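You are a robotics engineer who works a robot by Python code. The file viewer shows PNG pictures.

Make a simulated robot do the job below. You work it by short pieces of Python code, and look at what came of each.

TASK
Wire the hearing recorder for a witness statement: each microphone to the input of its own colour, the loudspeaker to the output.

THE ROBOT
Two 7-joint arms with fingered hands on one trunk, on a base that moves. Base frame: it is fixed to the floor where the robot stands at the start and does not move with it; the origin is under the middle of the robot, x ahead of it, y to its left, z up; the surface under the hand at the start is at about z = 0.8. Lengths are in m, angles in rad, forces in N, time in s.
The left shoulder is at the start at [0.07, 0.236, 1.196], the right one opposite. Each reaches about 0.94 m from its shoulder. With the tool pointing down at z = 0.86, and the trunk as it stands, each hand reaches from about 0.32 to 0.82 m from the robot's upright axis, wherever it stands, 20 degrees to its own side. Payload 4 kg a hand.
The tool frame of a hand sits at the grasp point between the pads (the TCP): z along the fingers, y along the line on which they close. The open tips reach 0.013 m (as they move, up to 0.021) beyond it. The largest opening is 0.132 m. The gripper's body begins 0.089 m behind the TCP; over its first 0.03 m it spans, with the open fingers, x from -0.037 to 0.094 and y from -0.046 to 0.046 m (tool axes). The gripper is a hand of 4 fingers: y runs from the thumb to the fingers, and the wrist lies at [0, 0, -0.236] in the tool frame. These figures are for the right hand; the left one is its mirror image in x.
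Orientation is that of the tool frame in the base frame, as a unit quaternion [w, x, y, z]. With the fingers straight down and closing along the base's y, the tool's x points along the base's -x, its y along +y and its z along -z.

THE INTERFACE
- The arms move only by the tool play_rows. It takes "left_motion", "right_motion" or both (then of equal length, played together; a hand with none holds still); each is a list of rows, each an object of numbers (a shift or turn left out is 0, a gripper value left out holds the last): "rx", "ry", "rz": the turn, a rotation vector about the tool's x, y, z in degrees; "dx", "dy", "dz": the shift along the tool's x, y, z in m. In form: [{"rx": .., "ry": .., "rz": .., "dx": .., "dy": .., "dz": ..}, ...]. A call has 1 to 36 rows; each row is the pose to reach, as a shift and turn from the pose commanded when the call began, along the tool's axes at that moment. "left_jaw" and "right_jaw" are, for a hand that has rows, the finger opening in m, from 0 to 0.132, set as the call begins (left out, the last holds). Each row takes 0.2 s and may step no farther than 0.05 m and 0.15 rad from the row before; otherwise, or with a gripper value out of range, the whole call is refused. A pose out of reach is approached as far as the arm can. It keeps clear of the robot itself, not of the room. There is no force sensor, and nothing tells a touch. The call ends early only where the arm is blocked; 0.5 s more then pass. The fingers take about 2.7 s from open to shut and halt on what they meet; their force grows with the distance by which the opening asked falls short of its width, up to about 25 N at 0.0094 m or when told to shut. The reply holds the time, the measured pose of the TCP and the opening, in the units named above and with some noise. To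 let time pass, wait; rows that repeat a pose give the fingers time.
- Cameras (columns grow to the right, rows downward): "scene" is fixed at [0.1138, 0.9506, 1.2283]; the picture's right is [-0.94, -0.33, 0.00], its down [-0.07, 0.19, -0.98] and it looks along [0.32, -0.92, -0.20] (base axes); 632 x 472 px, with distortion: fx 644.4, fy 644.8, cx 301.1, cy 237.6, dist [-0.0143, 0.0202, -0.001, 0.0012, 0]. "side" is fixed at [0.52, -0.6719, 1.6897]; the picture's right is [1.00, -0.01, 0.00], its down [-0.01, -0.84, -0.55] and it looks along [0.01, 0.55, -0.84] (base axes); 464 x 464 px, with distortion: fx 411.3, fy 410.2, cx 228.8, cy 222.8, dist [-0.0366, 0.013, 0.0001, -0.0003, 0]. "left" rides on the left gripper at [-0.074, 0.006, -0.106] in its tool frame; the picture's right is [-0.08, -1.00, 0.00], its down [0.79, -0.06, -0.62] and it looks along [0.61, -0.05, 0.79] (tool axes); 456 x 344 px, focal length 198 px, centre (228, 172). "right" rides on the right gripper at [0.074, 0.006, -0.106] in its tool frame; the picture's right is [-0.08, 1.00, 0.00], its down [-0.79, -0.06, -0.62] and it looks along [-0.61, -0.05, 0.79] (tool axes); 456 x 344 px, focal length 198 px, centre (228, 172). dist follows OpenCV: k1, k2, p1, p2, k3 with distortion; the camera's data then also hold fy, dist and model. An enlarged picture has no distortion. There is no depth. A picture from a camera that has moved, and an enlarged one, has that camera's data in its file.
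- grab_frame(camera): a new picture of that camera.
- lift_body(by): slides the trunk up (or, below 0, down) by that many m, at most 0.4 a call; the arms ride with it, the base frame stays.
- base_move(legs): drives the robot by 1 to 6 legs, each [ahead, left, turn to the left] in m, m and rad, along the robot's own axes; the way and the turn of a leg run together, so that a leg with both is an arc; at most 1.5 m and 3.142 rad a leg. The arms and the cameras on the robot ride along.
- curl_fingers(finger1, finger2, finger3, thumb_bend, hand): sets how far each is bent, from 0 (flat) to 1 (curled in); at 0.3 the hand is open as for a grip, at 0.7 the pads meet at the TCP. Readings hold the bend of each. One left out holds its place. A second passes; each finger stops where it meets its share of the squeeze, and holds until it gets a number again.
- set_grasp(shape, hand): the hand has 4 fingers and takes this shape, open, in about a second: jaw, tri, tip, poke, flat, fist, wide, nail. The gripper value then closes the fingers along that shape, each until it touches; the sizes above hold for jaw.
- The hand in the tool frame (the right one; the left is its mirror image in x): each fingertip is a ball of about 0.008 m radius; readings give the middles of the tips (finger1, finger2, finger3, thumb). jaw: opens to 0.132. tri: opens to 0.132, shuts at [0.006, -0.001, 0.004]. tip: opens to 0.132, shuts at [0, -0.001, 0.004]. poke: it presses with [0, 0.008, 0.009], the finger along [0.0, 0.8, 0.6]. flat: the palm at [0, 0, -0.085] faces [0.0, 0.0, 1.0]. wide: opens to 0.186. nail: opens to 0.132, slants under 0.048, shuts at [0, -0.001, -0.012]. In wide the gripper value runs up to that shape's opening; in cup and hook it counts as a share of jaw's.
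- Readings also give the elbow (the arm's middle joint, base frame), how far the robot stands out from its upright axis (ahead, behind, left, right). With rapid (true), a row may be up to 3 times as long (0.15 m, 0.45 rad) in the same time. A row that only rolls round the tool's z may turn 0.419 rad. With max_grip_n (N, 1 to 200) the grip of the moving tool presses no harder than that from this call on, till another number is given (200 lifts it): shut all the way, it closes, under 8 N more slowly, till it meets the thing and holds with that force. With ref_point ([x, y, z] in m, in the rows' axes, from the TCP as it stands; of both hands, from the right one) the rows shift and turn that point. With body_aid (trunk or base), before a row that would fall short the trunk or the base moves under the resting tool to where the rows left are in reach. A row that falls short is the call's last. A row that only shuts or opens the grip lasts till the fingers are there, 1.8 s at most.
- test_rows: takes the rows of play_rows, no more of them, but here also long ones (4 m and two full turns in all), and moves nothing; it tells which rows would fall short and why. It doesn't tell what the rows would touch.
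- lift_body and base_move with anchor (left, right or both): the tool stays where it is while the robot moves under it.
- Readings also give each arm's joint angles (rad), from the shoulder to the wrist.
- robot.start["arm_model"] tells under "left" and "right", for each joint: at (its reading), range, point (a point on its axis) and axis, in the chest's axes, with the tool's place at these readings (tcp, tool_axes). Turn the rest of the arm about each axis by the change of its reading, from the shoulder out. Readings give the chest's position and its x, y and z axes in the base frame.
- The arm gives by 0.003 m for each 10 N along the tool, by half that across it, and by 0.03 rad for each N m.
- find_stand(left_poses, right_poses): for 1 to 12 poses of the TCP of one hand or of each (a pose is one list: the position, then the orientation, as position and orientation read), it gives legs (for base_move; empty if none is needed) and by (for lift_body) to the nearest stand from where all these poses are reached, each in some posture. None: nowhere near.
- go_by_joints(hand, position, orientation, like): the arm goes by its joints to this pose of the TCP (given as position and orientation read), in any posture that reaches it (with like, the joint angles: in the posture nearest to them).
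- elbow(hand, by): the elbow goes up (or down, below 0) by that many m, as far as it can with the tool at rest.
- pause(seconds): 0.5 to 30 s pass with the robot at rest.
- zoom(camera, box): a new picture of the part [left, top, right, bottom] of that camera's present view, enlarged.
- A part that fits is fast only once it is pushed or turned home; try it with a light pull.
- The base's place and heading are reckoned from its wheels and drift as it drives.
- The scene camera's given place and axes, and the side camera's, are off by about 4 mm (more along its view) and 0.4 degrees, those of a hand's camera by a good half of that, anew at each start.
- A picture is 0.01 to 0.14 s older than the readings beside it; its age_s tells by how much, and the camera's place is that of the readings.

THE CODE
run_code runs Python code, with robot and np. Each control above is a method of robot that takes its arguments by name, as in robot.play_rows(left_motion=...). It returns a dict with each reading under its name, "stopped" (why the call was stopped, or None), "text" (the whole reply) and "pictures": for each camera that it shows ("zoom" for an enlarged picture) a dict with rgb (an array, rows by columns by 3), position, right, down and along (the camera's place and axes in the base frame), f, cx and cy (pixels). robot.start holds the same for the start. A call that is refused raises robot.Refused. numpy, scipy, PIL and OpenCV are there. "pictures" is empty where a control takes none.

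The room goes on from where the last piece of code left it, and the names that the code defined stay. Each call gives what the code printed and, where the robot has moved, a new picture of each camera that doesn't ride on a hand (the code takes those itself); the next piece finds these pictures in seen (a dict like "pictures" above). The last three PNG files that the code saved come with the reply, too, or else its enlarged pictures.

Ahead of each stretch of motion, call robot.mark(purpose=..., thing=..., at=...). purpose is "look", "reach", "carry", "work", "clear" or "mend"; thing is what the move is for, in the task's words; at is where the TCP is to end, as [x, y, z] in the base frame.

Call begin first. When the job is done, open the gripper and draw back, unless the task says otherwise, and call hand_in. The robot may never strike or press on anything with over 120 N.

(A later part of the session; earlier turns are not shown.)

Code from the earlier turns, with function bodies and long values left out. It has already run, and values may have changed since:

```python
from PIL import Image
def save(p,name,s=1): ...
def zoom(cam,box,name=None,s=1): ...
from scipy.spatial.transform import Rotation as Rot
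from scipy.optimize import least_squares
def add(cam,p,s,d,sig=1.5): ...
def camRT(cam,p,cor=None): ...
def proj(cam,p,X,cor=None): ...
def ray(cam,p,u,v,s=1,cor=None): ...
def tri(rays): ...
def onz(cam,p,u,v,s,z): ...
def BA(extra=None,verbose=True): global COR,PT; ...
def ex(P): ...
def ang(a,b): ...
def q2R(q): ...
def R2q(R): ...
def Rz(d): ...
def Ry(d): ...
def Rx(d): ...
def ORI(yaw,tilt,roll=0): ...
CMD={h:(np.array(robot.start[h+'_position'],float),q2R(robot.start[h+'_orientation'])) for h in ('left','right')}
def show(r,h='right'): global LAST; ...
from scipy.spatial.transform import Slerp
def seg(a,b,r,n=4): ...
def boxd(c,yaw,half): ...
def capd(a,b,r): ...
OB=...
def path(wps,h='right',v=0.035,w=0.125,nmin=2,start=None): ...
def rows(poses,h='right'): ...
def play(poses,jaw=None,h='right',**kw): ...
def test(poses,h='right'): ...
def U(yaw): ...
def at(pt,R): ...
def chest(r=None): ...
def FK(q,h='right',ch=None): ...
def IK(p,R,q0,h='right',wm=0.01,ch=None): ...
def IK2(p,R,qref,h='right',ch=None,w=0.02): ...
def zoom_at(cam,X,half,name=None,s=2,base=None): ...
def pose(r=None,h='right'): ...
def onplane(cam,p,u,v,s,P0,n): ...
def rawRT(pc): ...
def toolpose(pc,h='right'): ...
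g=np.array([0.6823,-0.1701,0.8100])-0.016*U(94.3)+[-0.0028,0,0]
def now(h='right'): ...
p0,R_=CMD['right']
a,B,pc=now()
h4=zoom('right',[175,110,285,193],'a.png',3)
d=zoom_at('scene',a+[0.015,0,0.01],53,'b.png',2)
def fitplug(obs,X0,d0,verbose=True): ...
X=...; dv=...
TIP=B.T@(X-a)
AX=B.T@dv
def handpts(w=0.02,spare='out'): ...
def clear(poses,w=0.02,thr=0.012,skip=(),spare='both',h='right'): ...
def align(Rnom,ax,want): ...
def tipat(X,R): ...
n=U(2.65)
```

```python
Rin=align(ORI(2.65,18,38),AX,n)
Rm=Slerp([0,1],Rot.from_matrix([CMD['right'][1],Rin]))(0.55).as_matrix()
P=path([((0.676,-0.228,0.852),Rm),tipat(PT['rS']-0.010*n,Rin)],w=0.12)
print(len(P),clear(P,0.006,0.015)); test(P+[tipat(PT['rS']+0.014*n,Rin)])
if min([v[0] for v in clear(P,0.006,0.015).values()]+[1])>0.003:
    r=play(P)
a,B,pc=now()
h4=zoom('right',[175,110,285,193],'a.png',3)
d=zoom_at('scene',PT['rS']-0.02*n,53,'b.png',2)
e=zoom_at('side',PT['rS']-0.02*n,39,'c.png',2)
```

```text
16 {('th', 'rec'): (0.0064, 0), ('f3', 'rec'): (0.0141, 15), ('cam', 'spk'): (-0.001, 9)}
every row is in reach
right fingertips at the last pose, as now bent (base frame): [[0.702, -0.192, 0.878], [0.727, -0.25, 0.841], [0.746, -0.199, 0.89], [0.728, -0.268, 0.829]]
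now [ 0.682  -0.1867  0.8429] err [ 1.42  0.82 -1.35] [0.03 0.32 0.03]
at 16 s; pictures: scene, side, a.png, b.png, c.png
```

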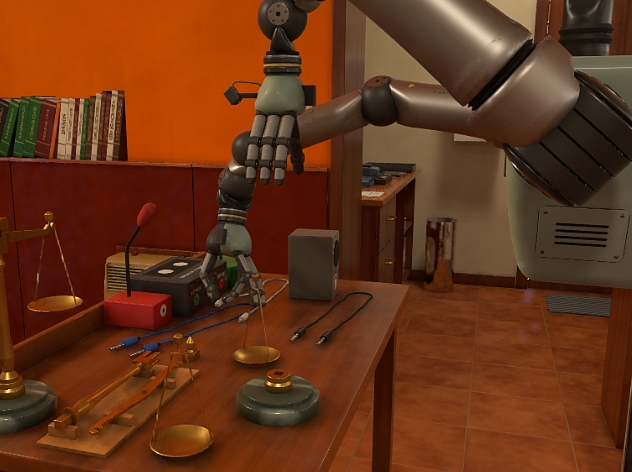

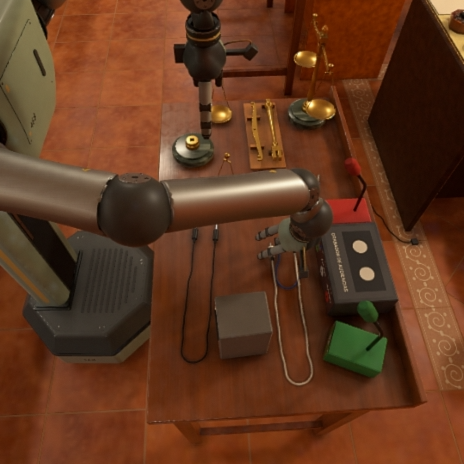

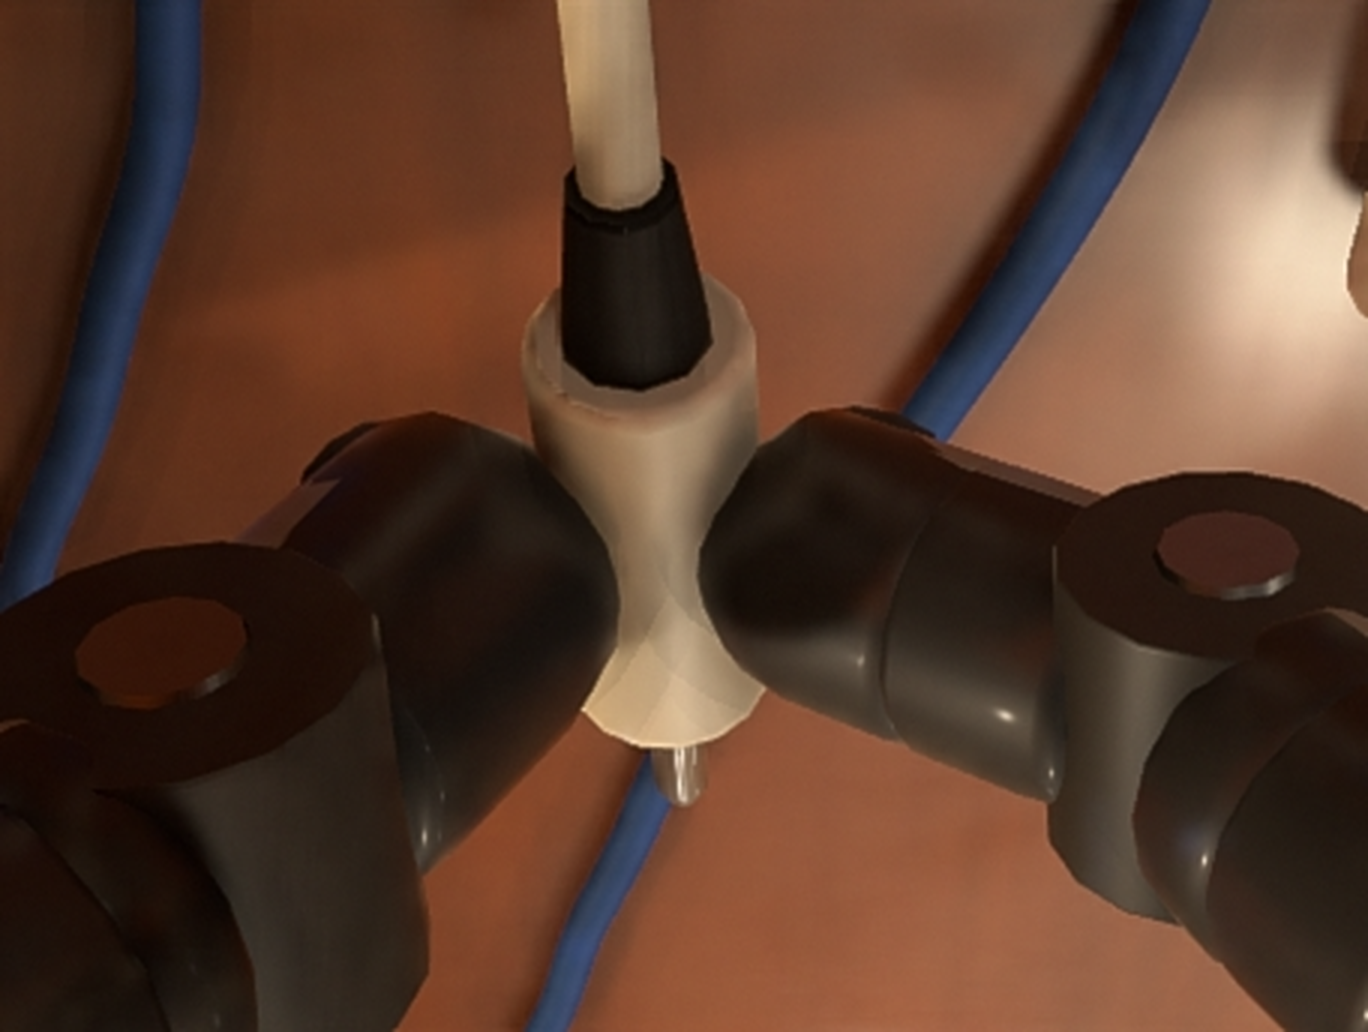

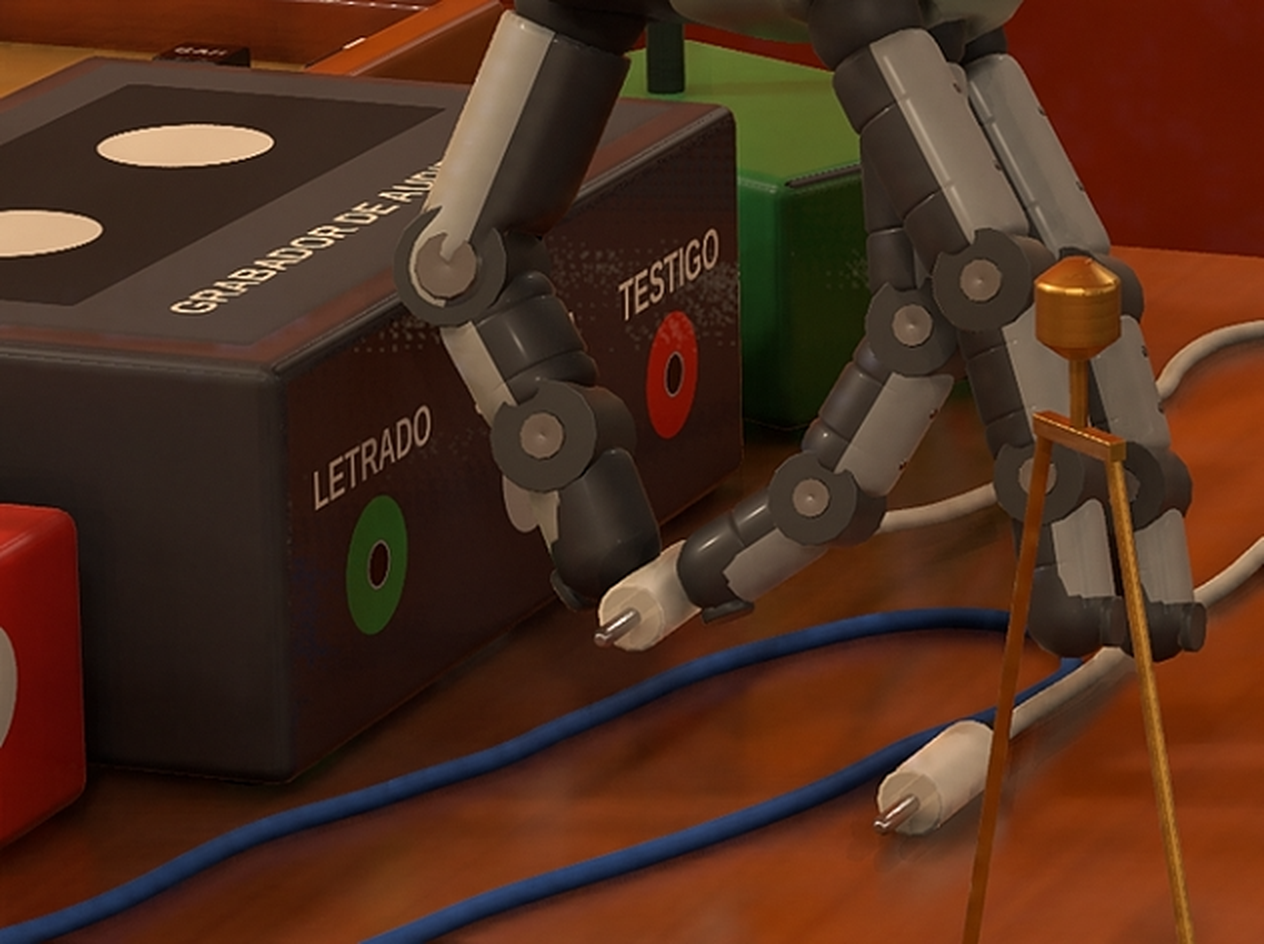

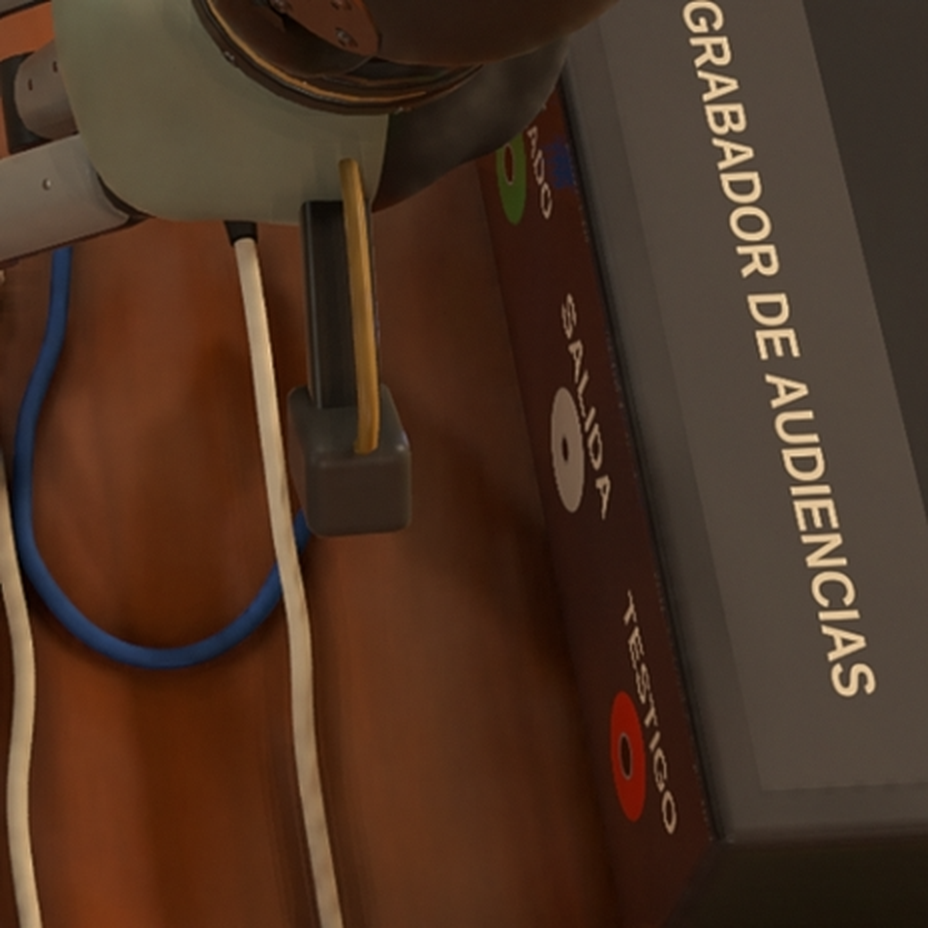

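```python
sl=Slerp([0,1],Rot.from_matrix([CMD['right'][1],Rin]))
P=path([((0.678,-0.195,0.853),sl(0.5).as_matrix()),((0.688,-0.222,0.850),sl(0.85).as_matrix()),tipat(PT['rS']-0.010*n,Rin)],w=0.12)
cl=clear(P,0.006,0.02); print(len(P),cl)
assert min([v[0] for v in cl.values()]+[1])>0.004
r=play(P)
a,B,pc=now()
h4=zoom('right',[175,110,285,193],'a.png',3)
d=zoom_at('scene',PT['rS']-0.02*n,53,'b.png',2)
e=zoom_at('side',PT['rS']-0.02*n,39,'c.png',2)
```

```text
16 {('th', 'table'): (0.0184, 15), ('th', 'rec'): (0.006, 0), ('f3', 'rec'): (0.0141, 15), ('cam', 'spk'): (0.0153, 15)}
t 20.0 stopped None pos [ 0.7016 -0.2602  0.8378] err mm [-1.05  0.82 -0.72] rot err deg [ 0.34 -0.13 -0.16] w 0.0067
 bend [0.27, 0.7, 0.27, 0.68] tips [[0.0233, 0.0785, 0.0039], [-0.0001, 0.009, 0.0051], [-0.0223, 0.0779, 0.0044], [0.0002, -0.0126, 0.0031]] 
 q [1.353, 0.826, -1.567, 1.121, -0.834, 0.461, 0.457] elbow [0.3216, -0.4695, 1.1435] chest [0.0054, -0.0021, 1.1999]
now [ 0.7038 -0.2609  0.838 ] err [ 1.14  0.17 -0.49] [ 0.51 -0.26 -0.  ]
at 20 s; pictures: scene, side, a.png, b.png, c.png
```

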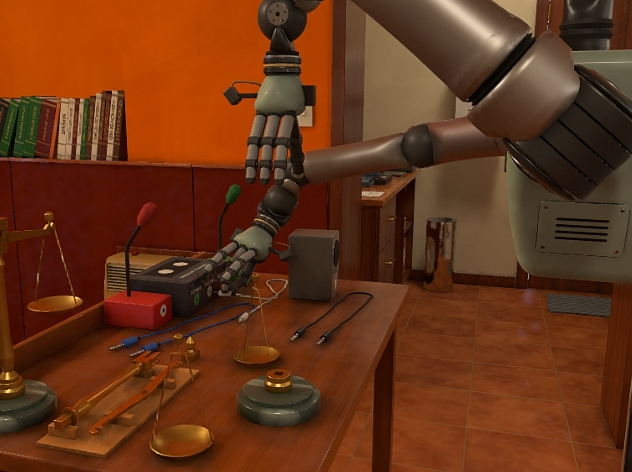

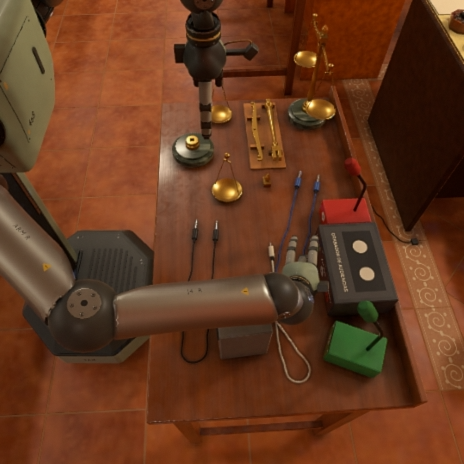

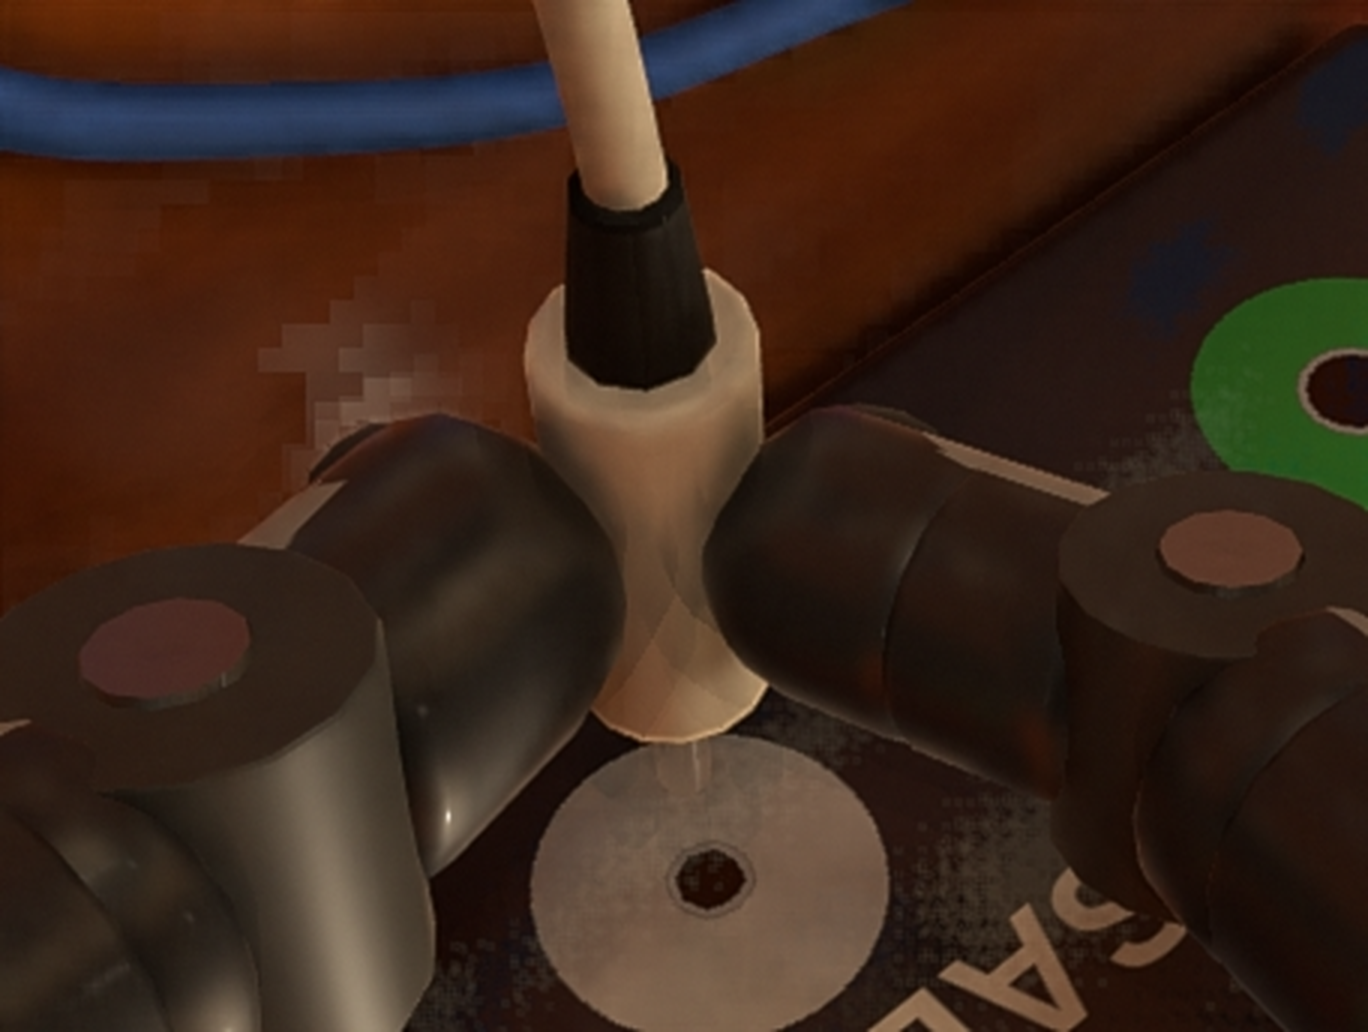

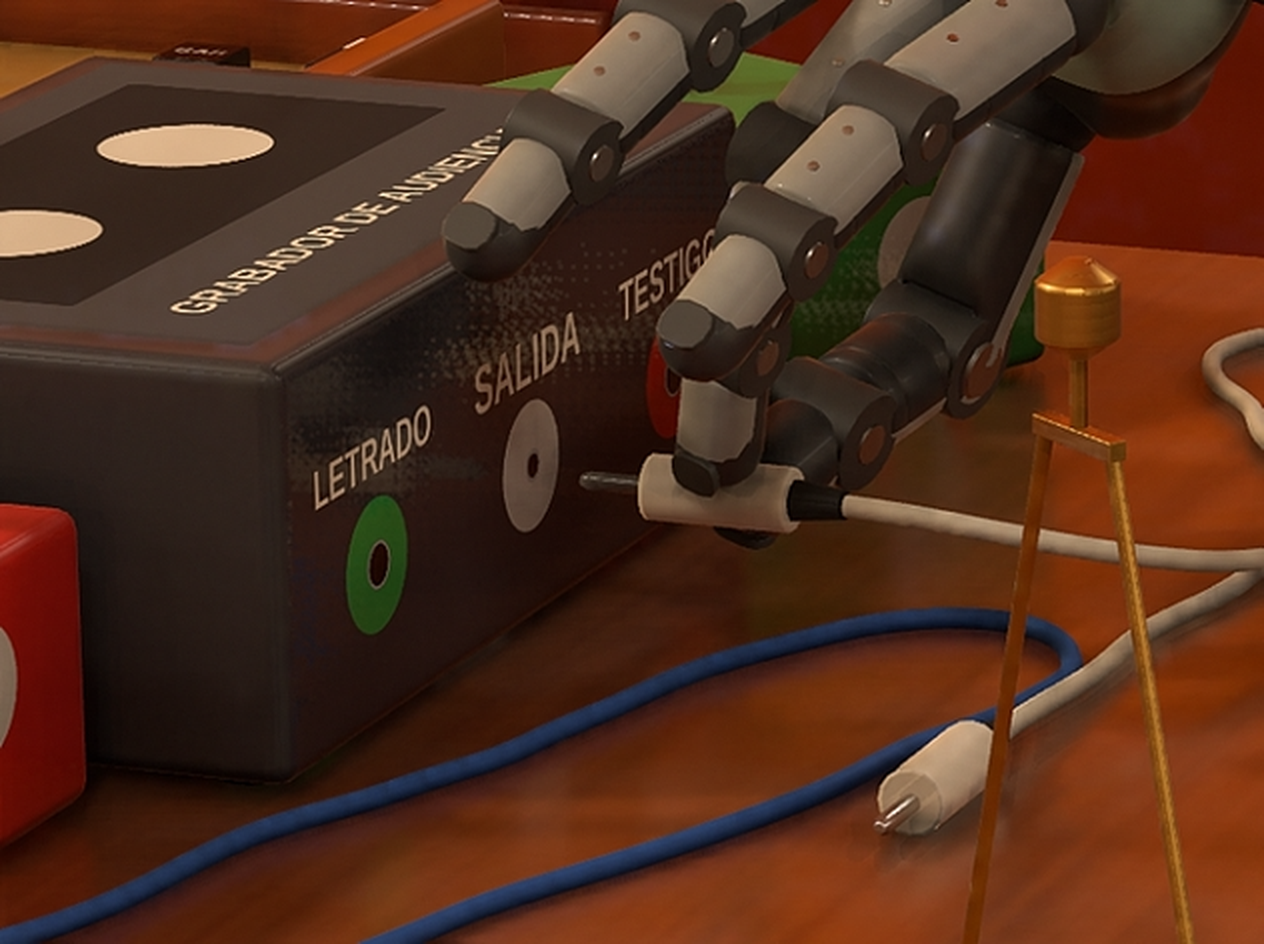

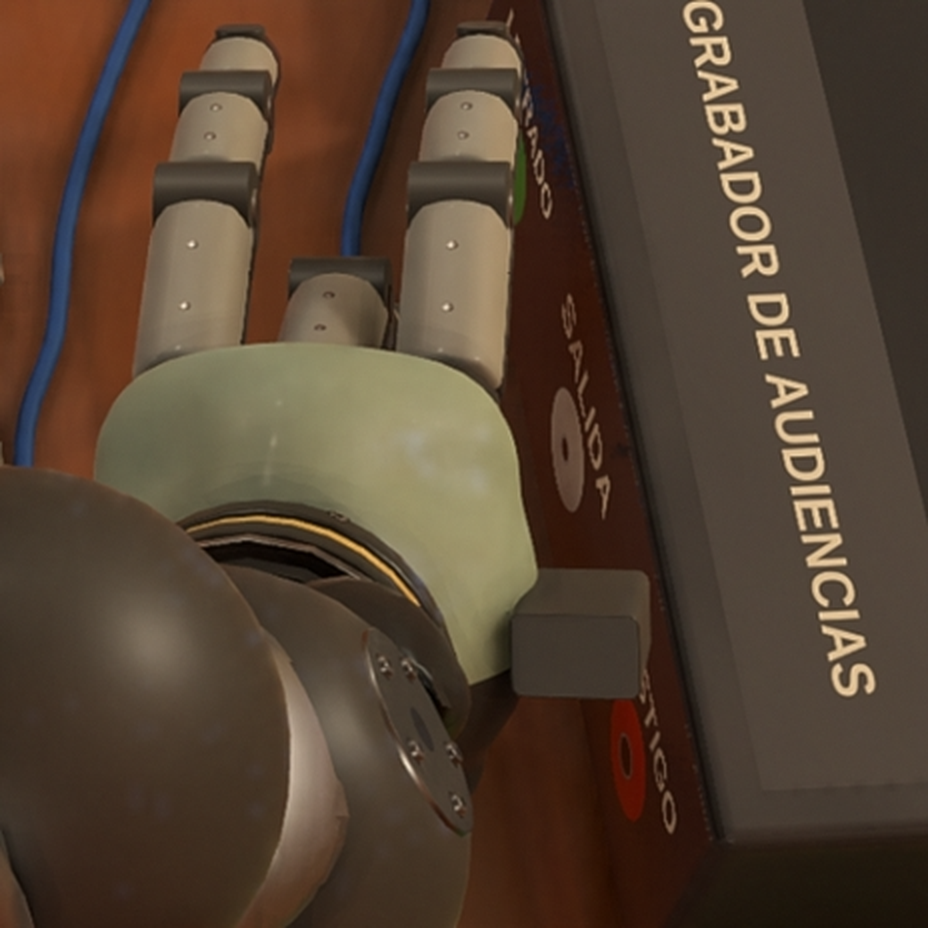

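```python
def rel(hole_obs,plug_obs,n,X0):
    Hh,res=tri([ray(*o) for o in hole_obs]); print('hole',Hh,np.round(np.array(res)*1e3,2))
    # take out each camera's miss of the hole
    ob2=[]
    for c_,p_,s,L,u,v,sg in plug_obs:
        o=[o for o in hole_obs if o[1] is p_]
        du=proj(c_,p_,Hh)*o[0][4]-np.array(o[0][2:4]) if o else np.zeros(2)
        ob2.append((c_,p_,s,L,u+du[0],v+du[1],sg))
    X,dv=fitplug(ob2,X0,n)
    side=np.cross([0,0,1],n); e=X-Hh
    print('tip - hole mm: along %.2f left %.2f up %.2f'%(e@n*1e3,e@side*1e3,e[2]*1e3))
    return Hh,X,dv
Hh,X,dv=rel([('right',h4,711,879,3),('scene',d,532.5,465,2)],
 [('right',h4,3,0.0005,686,783,5),('right',h4,3,0.0418,644,343,5),('right',h4,3,0.052,624,192,4),
  ('scene',d,2,0,580,480,1.5),('scene',d,2,0.0138,646,486,3),('scene',d,2,0.0418,794,500,3),('scene',d,2,0.052,843,507,2)],n,PT['rS']-0.01*n)
print(B.T@(X-a),B.T@dv)
```

```text
hole [ 0.7421 -0.2531  0.8325] [0.53 0.53]
tip [ 0.7332 -0.2535  0.8305] yaw,pitch [ 2.59 -0.21] res [-0.5  0.3 -0.9 -0.8  0.1 -0.9 -1.6 -0.2  0.6 -0.  -0.9 -0.4  0.4 -1.8]
tip - hole mm: along -8.86 left -0.03 up -2.00
[-0.0252 -0.0003  0.0185] [-0.9476 -0.0133  0.319 ]
at 20 s; pictures: none, as the robot has not moved
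```

```python
def shift(dv_,steps=2,h='right',**kw):
    p0,R_=CMD[h]; return play([(p0+np.array(dv_)*(i+1)/steps,R_) for i in range(steps)],h=h,**kw)
robot.mark(purpose='work',thing='white plug into the output (SALIDA)',at=(CMD['right'][0]+0.023*n).round(3).tolist())
r=shift(0.0065*n+[0,0,0.002])
a,B,pc=now()
h4=zoom('right',[194,145,270,202],'a.png',3)
d=zoom_at('scene',PT['rS']-0.02*n,53); 
def crop(pc,X,cam,half,name,s):
    """save a window of an enlarged picture as a picture of its own"""
    u,v=proj(cam,pc,X); u0,v0=int(u-half),int(v-half*0.75); q=dict(pc)
    im=Image.fromarray(pc['rgb']).crop((u0,v0,u0+2*half,v0+int(1.5*half))); q['rgb']=np.array(im); q['cx']=pc['cx']-u0; q['cy']=pc['cy']-v0
    save(q,name,s); return q
d=crop(d,PT['rS']-0.025*n,'scene',120,'b.png',5)
```

```text
t 20.9 stopped None pos [ 0.7092 -0.2614  0.8388] err mm [ 0.06 -0.68 -1.72] rot err deg [ 0.34 -0.24 -0.19] w 0.0067
 bend [0.27, 0.69, 0.27, 0.68] tips [[0.0233, 0.0785, 0.0039], [-0.0001, 0.009, 0.0051], [-0.0223, 0.0779, 0.0044], [0.0002, -0.0126, 0.0031]] 
 q [1.361, 0.803, -1.574, 1.082, -0.843, 0.476, 0.447] elbow [0.3286, -0.4642, 1.1453] chest [0.0056, -0.0019, 1.1998]
now [ 0.7086 -0.2602  0.8384] err [-0.51  0.52 -2.09] [ 0.5  -0.15  0.03]
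at 21 s; pictures: scene, side, a.png, b.png
```

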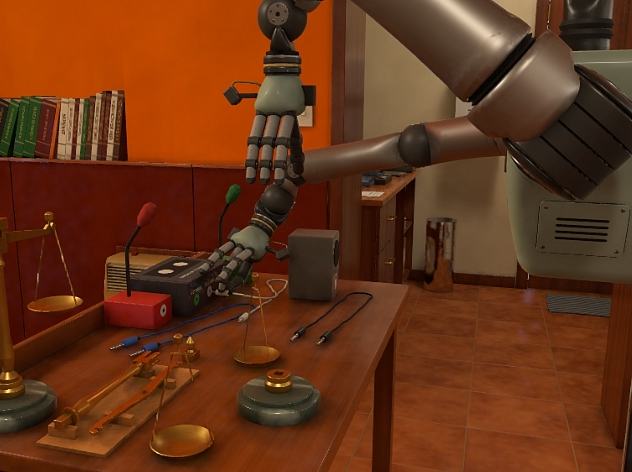

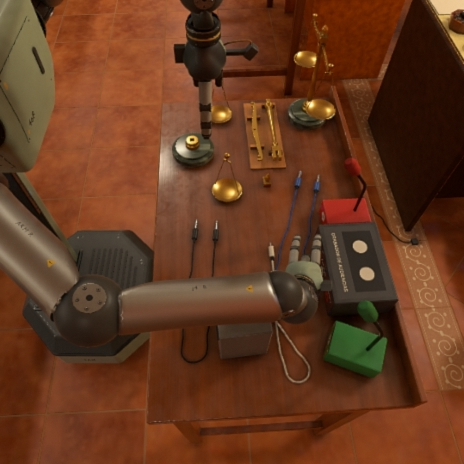

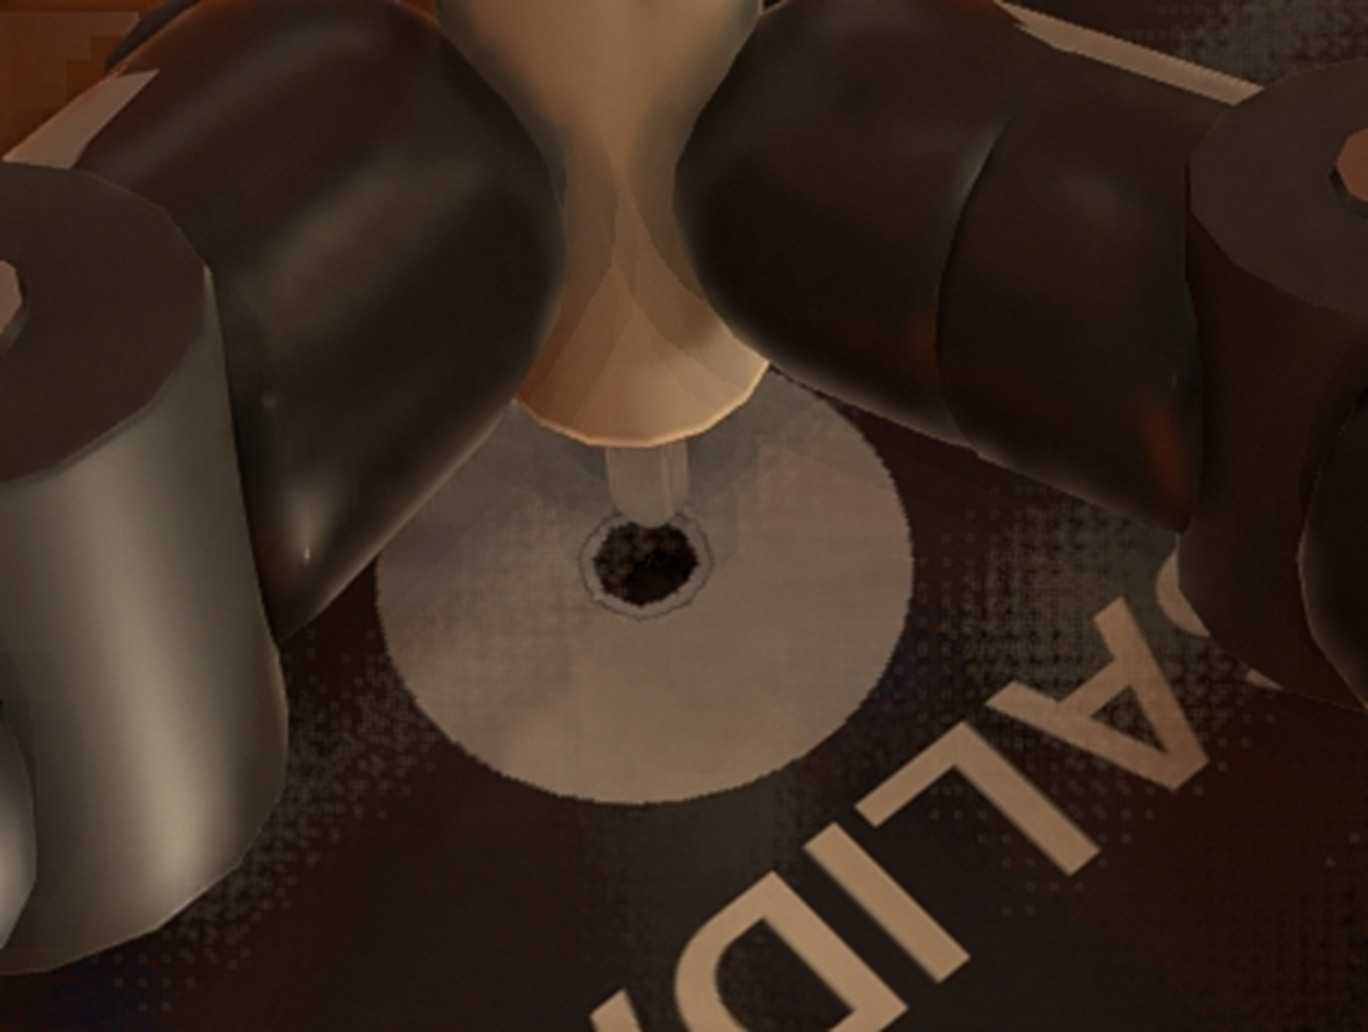

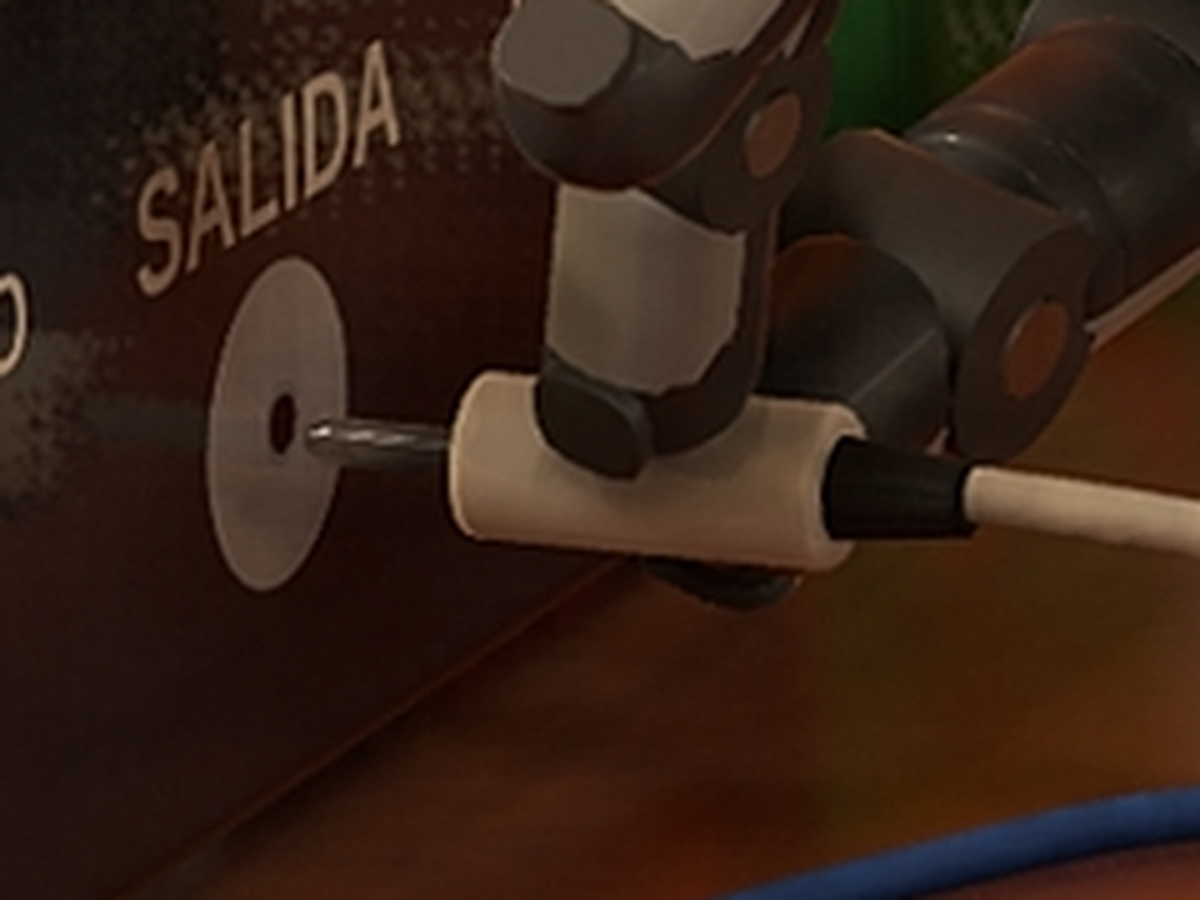

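```python
Hh,X,dv=rel([('right',h4,646,564,3),('scene',d,279,424,5)],
 [('right',h4,3,0.0005,651,503,5),('scene',d,5,0,305,438,3),('scene',d,5,0.0138,473,454,5),('scene',d,5,0.0418,836,488,6),('scene',d,5,0.052,966,499,4),('right',h4,3,0.0138,634,318,15)],n,PT['rS']-0.003*n)
print(B.T@(X-a),B.T@dv)
```

```text
hole [ 0.7419 -0.2532  0.8316] [0.27 0.27]
tip [ 0.7394 -0.2522  0.831 ] yaw,pitch [ 1.91 -0.36] res [ 0.3  0.4 -0.1  0.5  1.1  0.3 -0.2 -0.1 -0.1  0.1  0.4  0.8]
tip - hole mm: along -2.53 left 1.13 up -0.63
[-0.0264  0.0002  0.0192] [-0.9498 -0.0236  0.3119]
at 21 s; pictures: none, as the robot has not moved
```

```python
side=np.cross([0,0,1],n); p0,R_=CMD['right']; cor=-0.0011*side+[0,0,0.0008]
r=play([(p0+cor+s*n,R_) for s in (0.0003,0.001,0.003,0.005,0.007)])
a,B,pc=now()
h4=zoom('right',[194,145,270,202],'a.png',3)
d=crop(zoom_at('scene',PT['rS']-0.02*n,53),PT['rS']-0.025*n,'scene',120,'b.png',5)
```

```text
t 22.2 stopped None pos [ 0.7154 -0.2617  0.8408] err mm [-0.78 -0.2  -0.52] rot err deg [ 0.09 -0.11 -0.19] w 0.0067
 bend [0.27, 0.69, 0.27, 0.68] tips [[0.0233, 0.0785, 0.0039], [-0.0001, 0.009, 0.0051], [-0.0223, 0.0779, 0.0044], [0.0002, -0.0126, 0.0031]] 
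 q [1.37, 0.778, -1.583, 1.037, -0.85, 0.497, 0.433] elbow [0.334, -0.4589, 1.144] chest [0.0053, -0.0019, 1.1999]
now [ 0.7143 -0.2628  0.8408] err [-1.87 -1.35 -0.47] [ 0.38 -0.22  0.03]
at 22 s; pictures: scene, side, a.png, b.png
```

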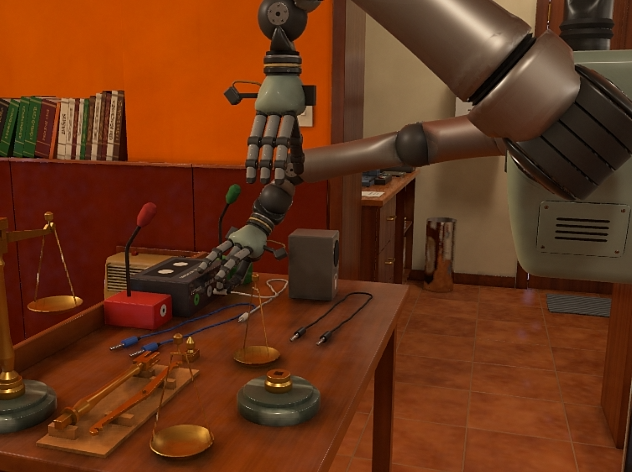

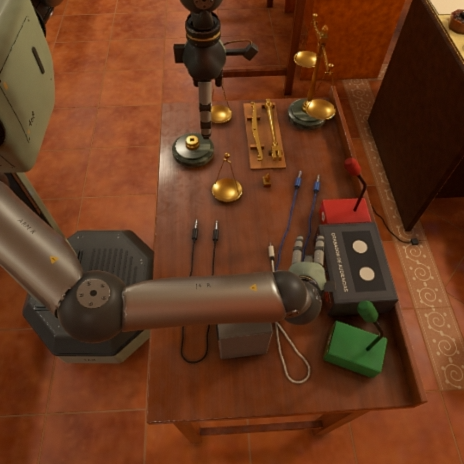

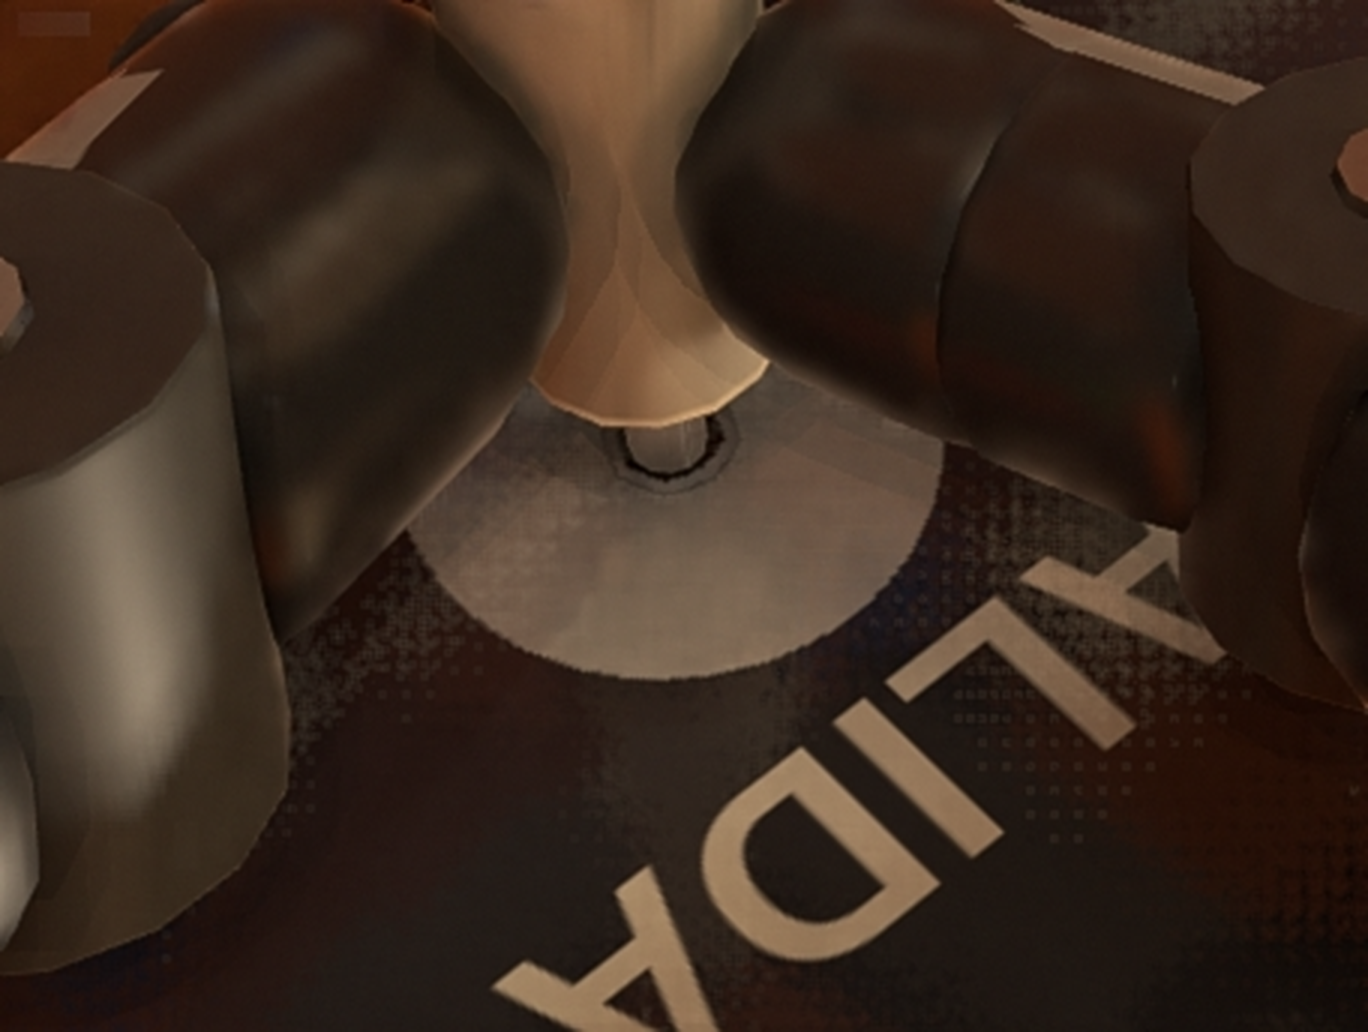

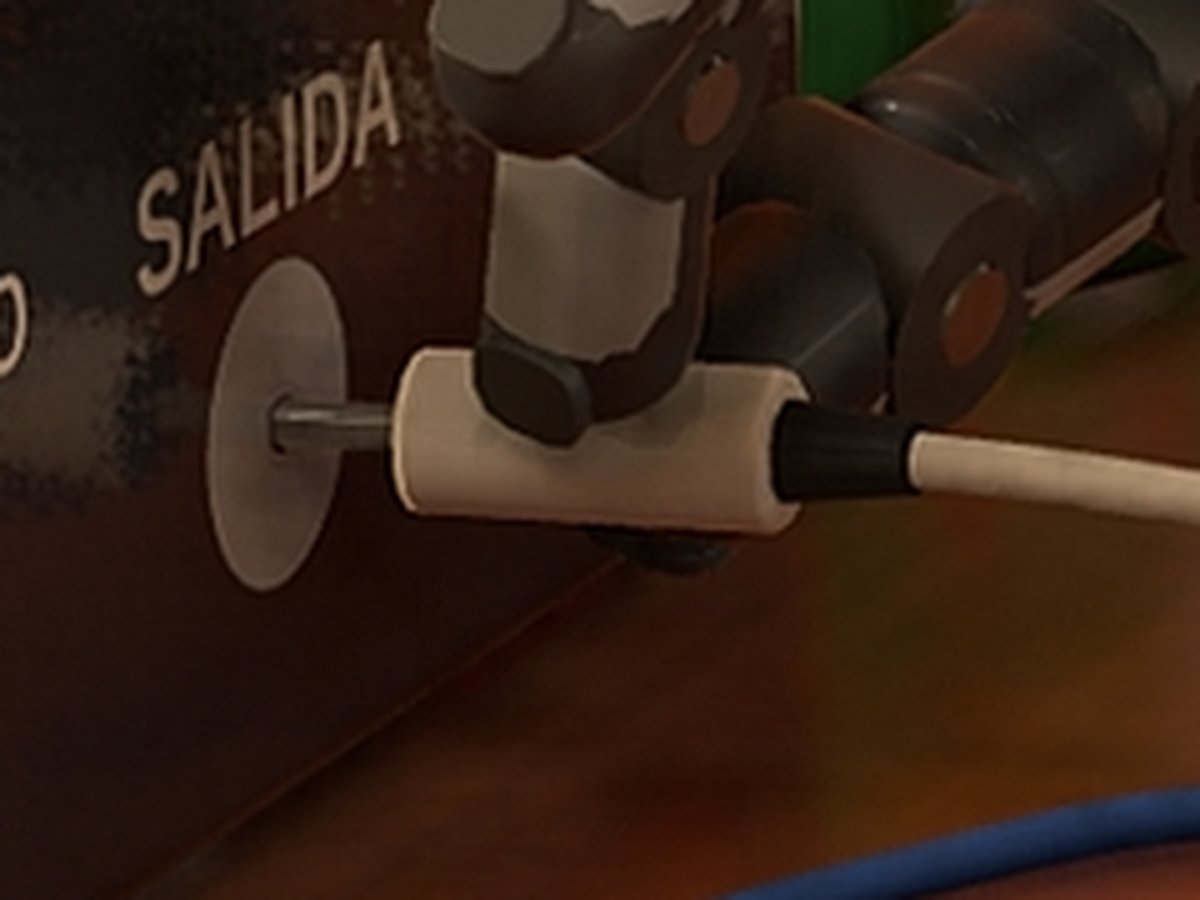

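```python
p0,R_=CMD['right']; cor=0.0005*side+[0,0,-0.0007]
r=play([(p0+cor+s*n,R_) for s in (0.002,0.0045,0.007,0.0095,0.0115,0.0125)])
a,B,pc=now()
h4=zoom('right',[175,100,285,183],'a.png',3)
d=crop(zoom_at('scene',PT['rS']-0.02*n,53),PT['rS']-0.025*n,'scene',120,'b.png',5)
```

```text
t 23.9 stopped None pos [ 0.7288 -0.2605  0.8437] err mm [ 0.15 -0.08  3.08] rot err deg [-0.03 -0.14 -0.1 ] w 0.0046
 bend [0.08, 0.71, 0.08, 0.69] tips [[0.0236, 0.0967, -0.0073], [-0.0004, 0.0064, 0.0043], [-0.0232, 0.0971, -0.0068], [-0.0005, -0.0082, 0.0021]] 
 q [1.389, 0.726, -1.606, 0.949, -0.86, 0.531, 0.414] elbow [0.3463, -0.4434, 1.1517] chest [0.005, -0.002, 1.1999]
now [ 0.7289 -0.2615  0.8417] err [ 0.29 -1.09  1.12] [ 0.18 -0.32  0.01]
at 24 s; pictures: scene, side, a.png, b.png
```

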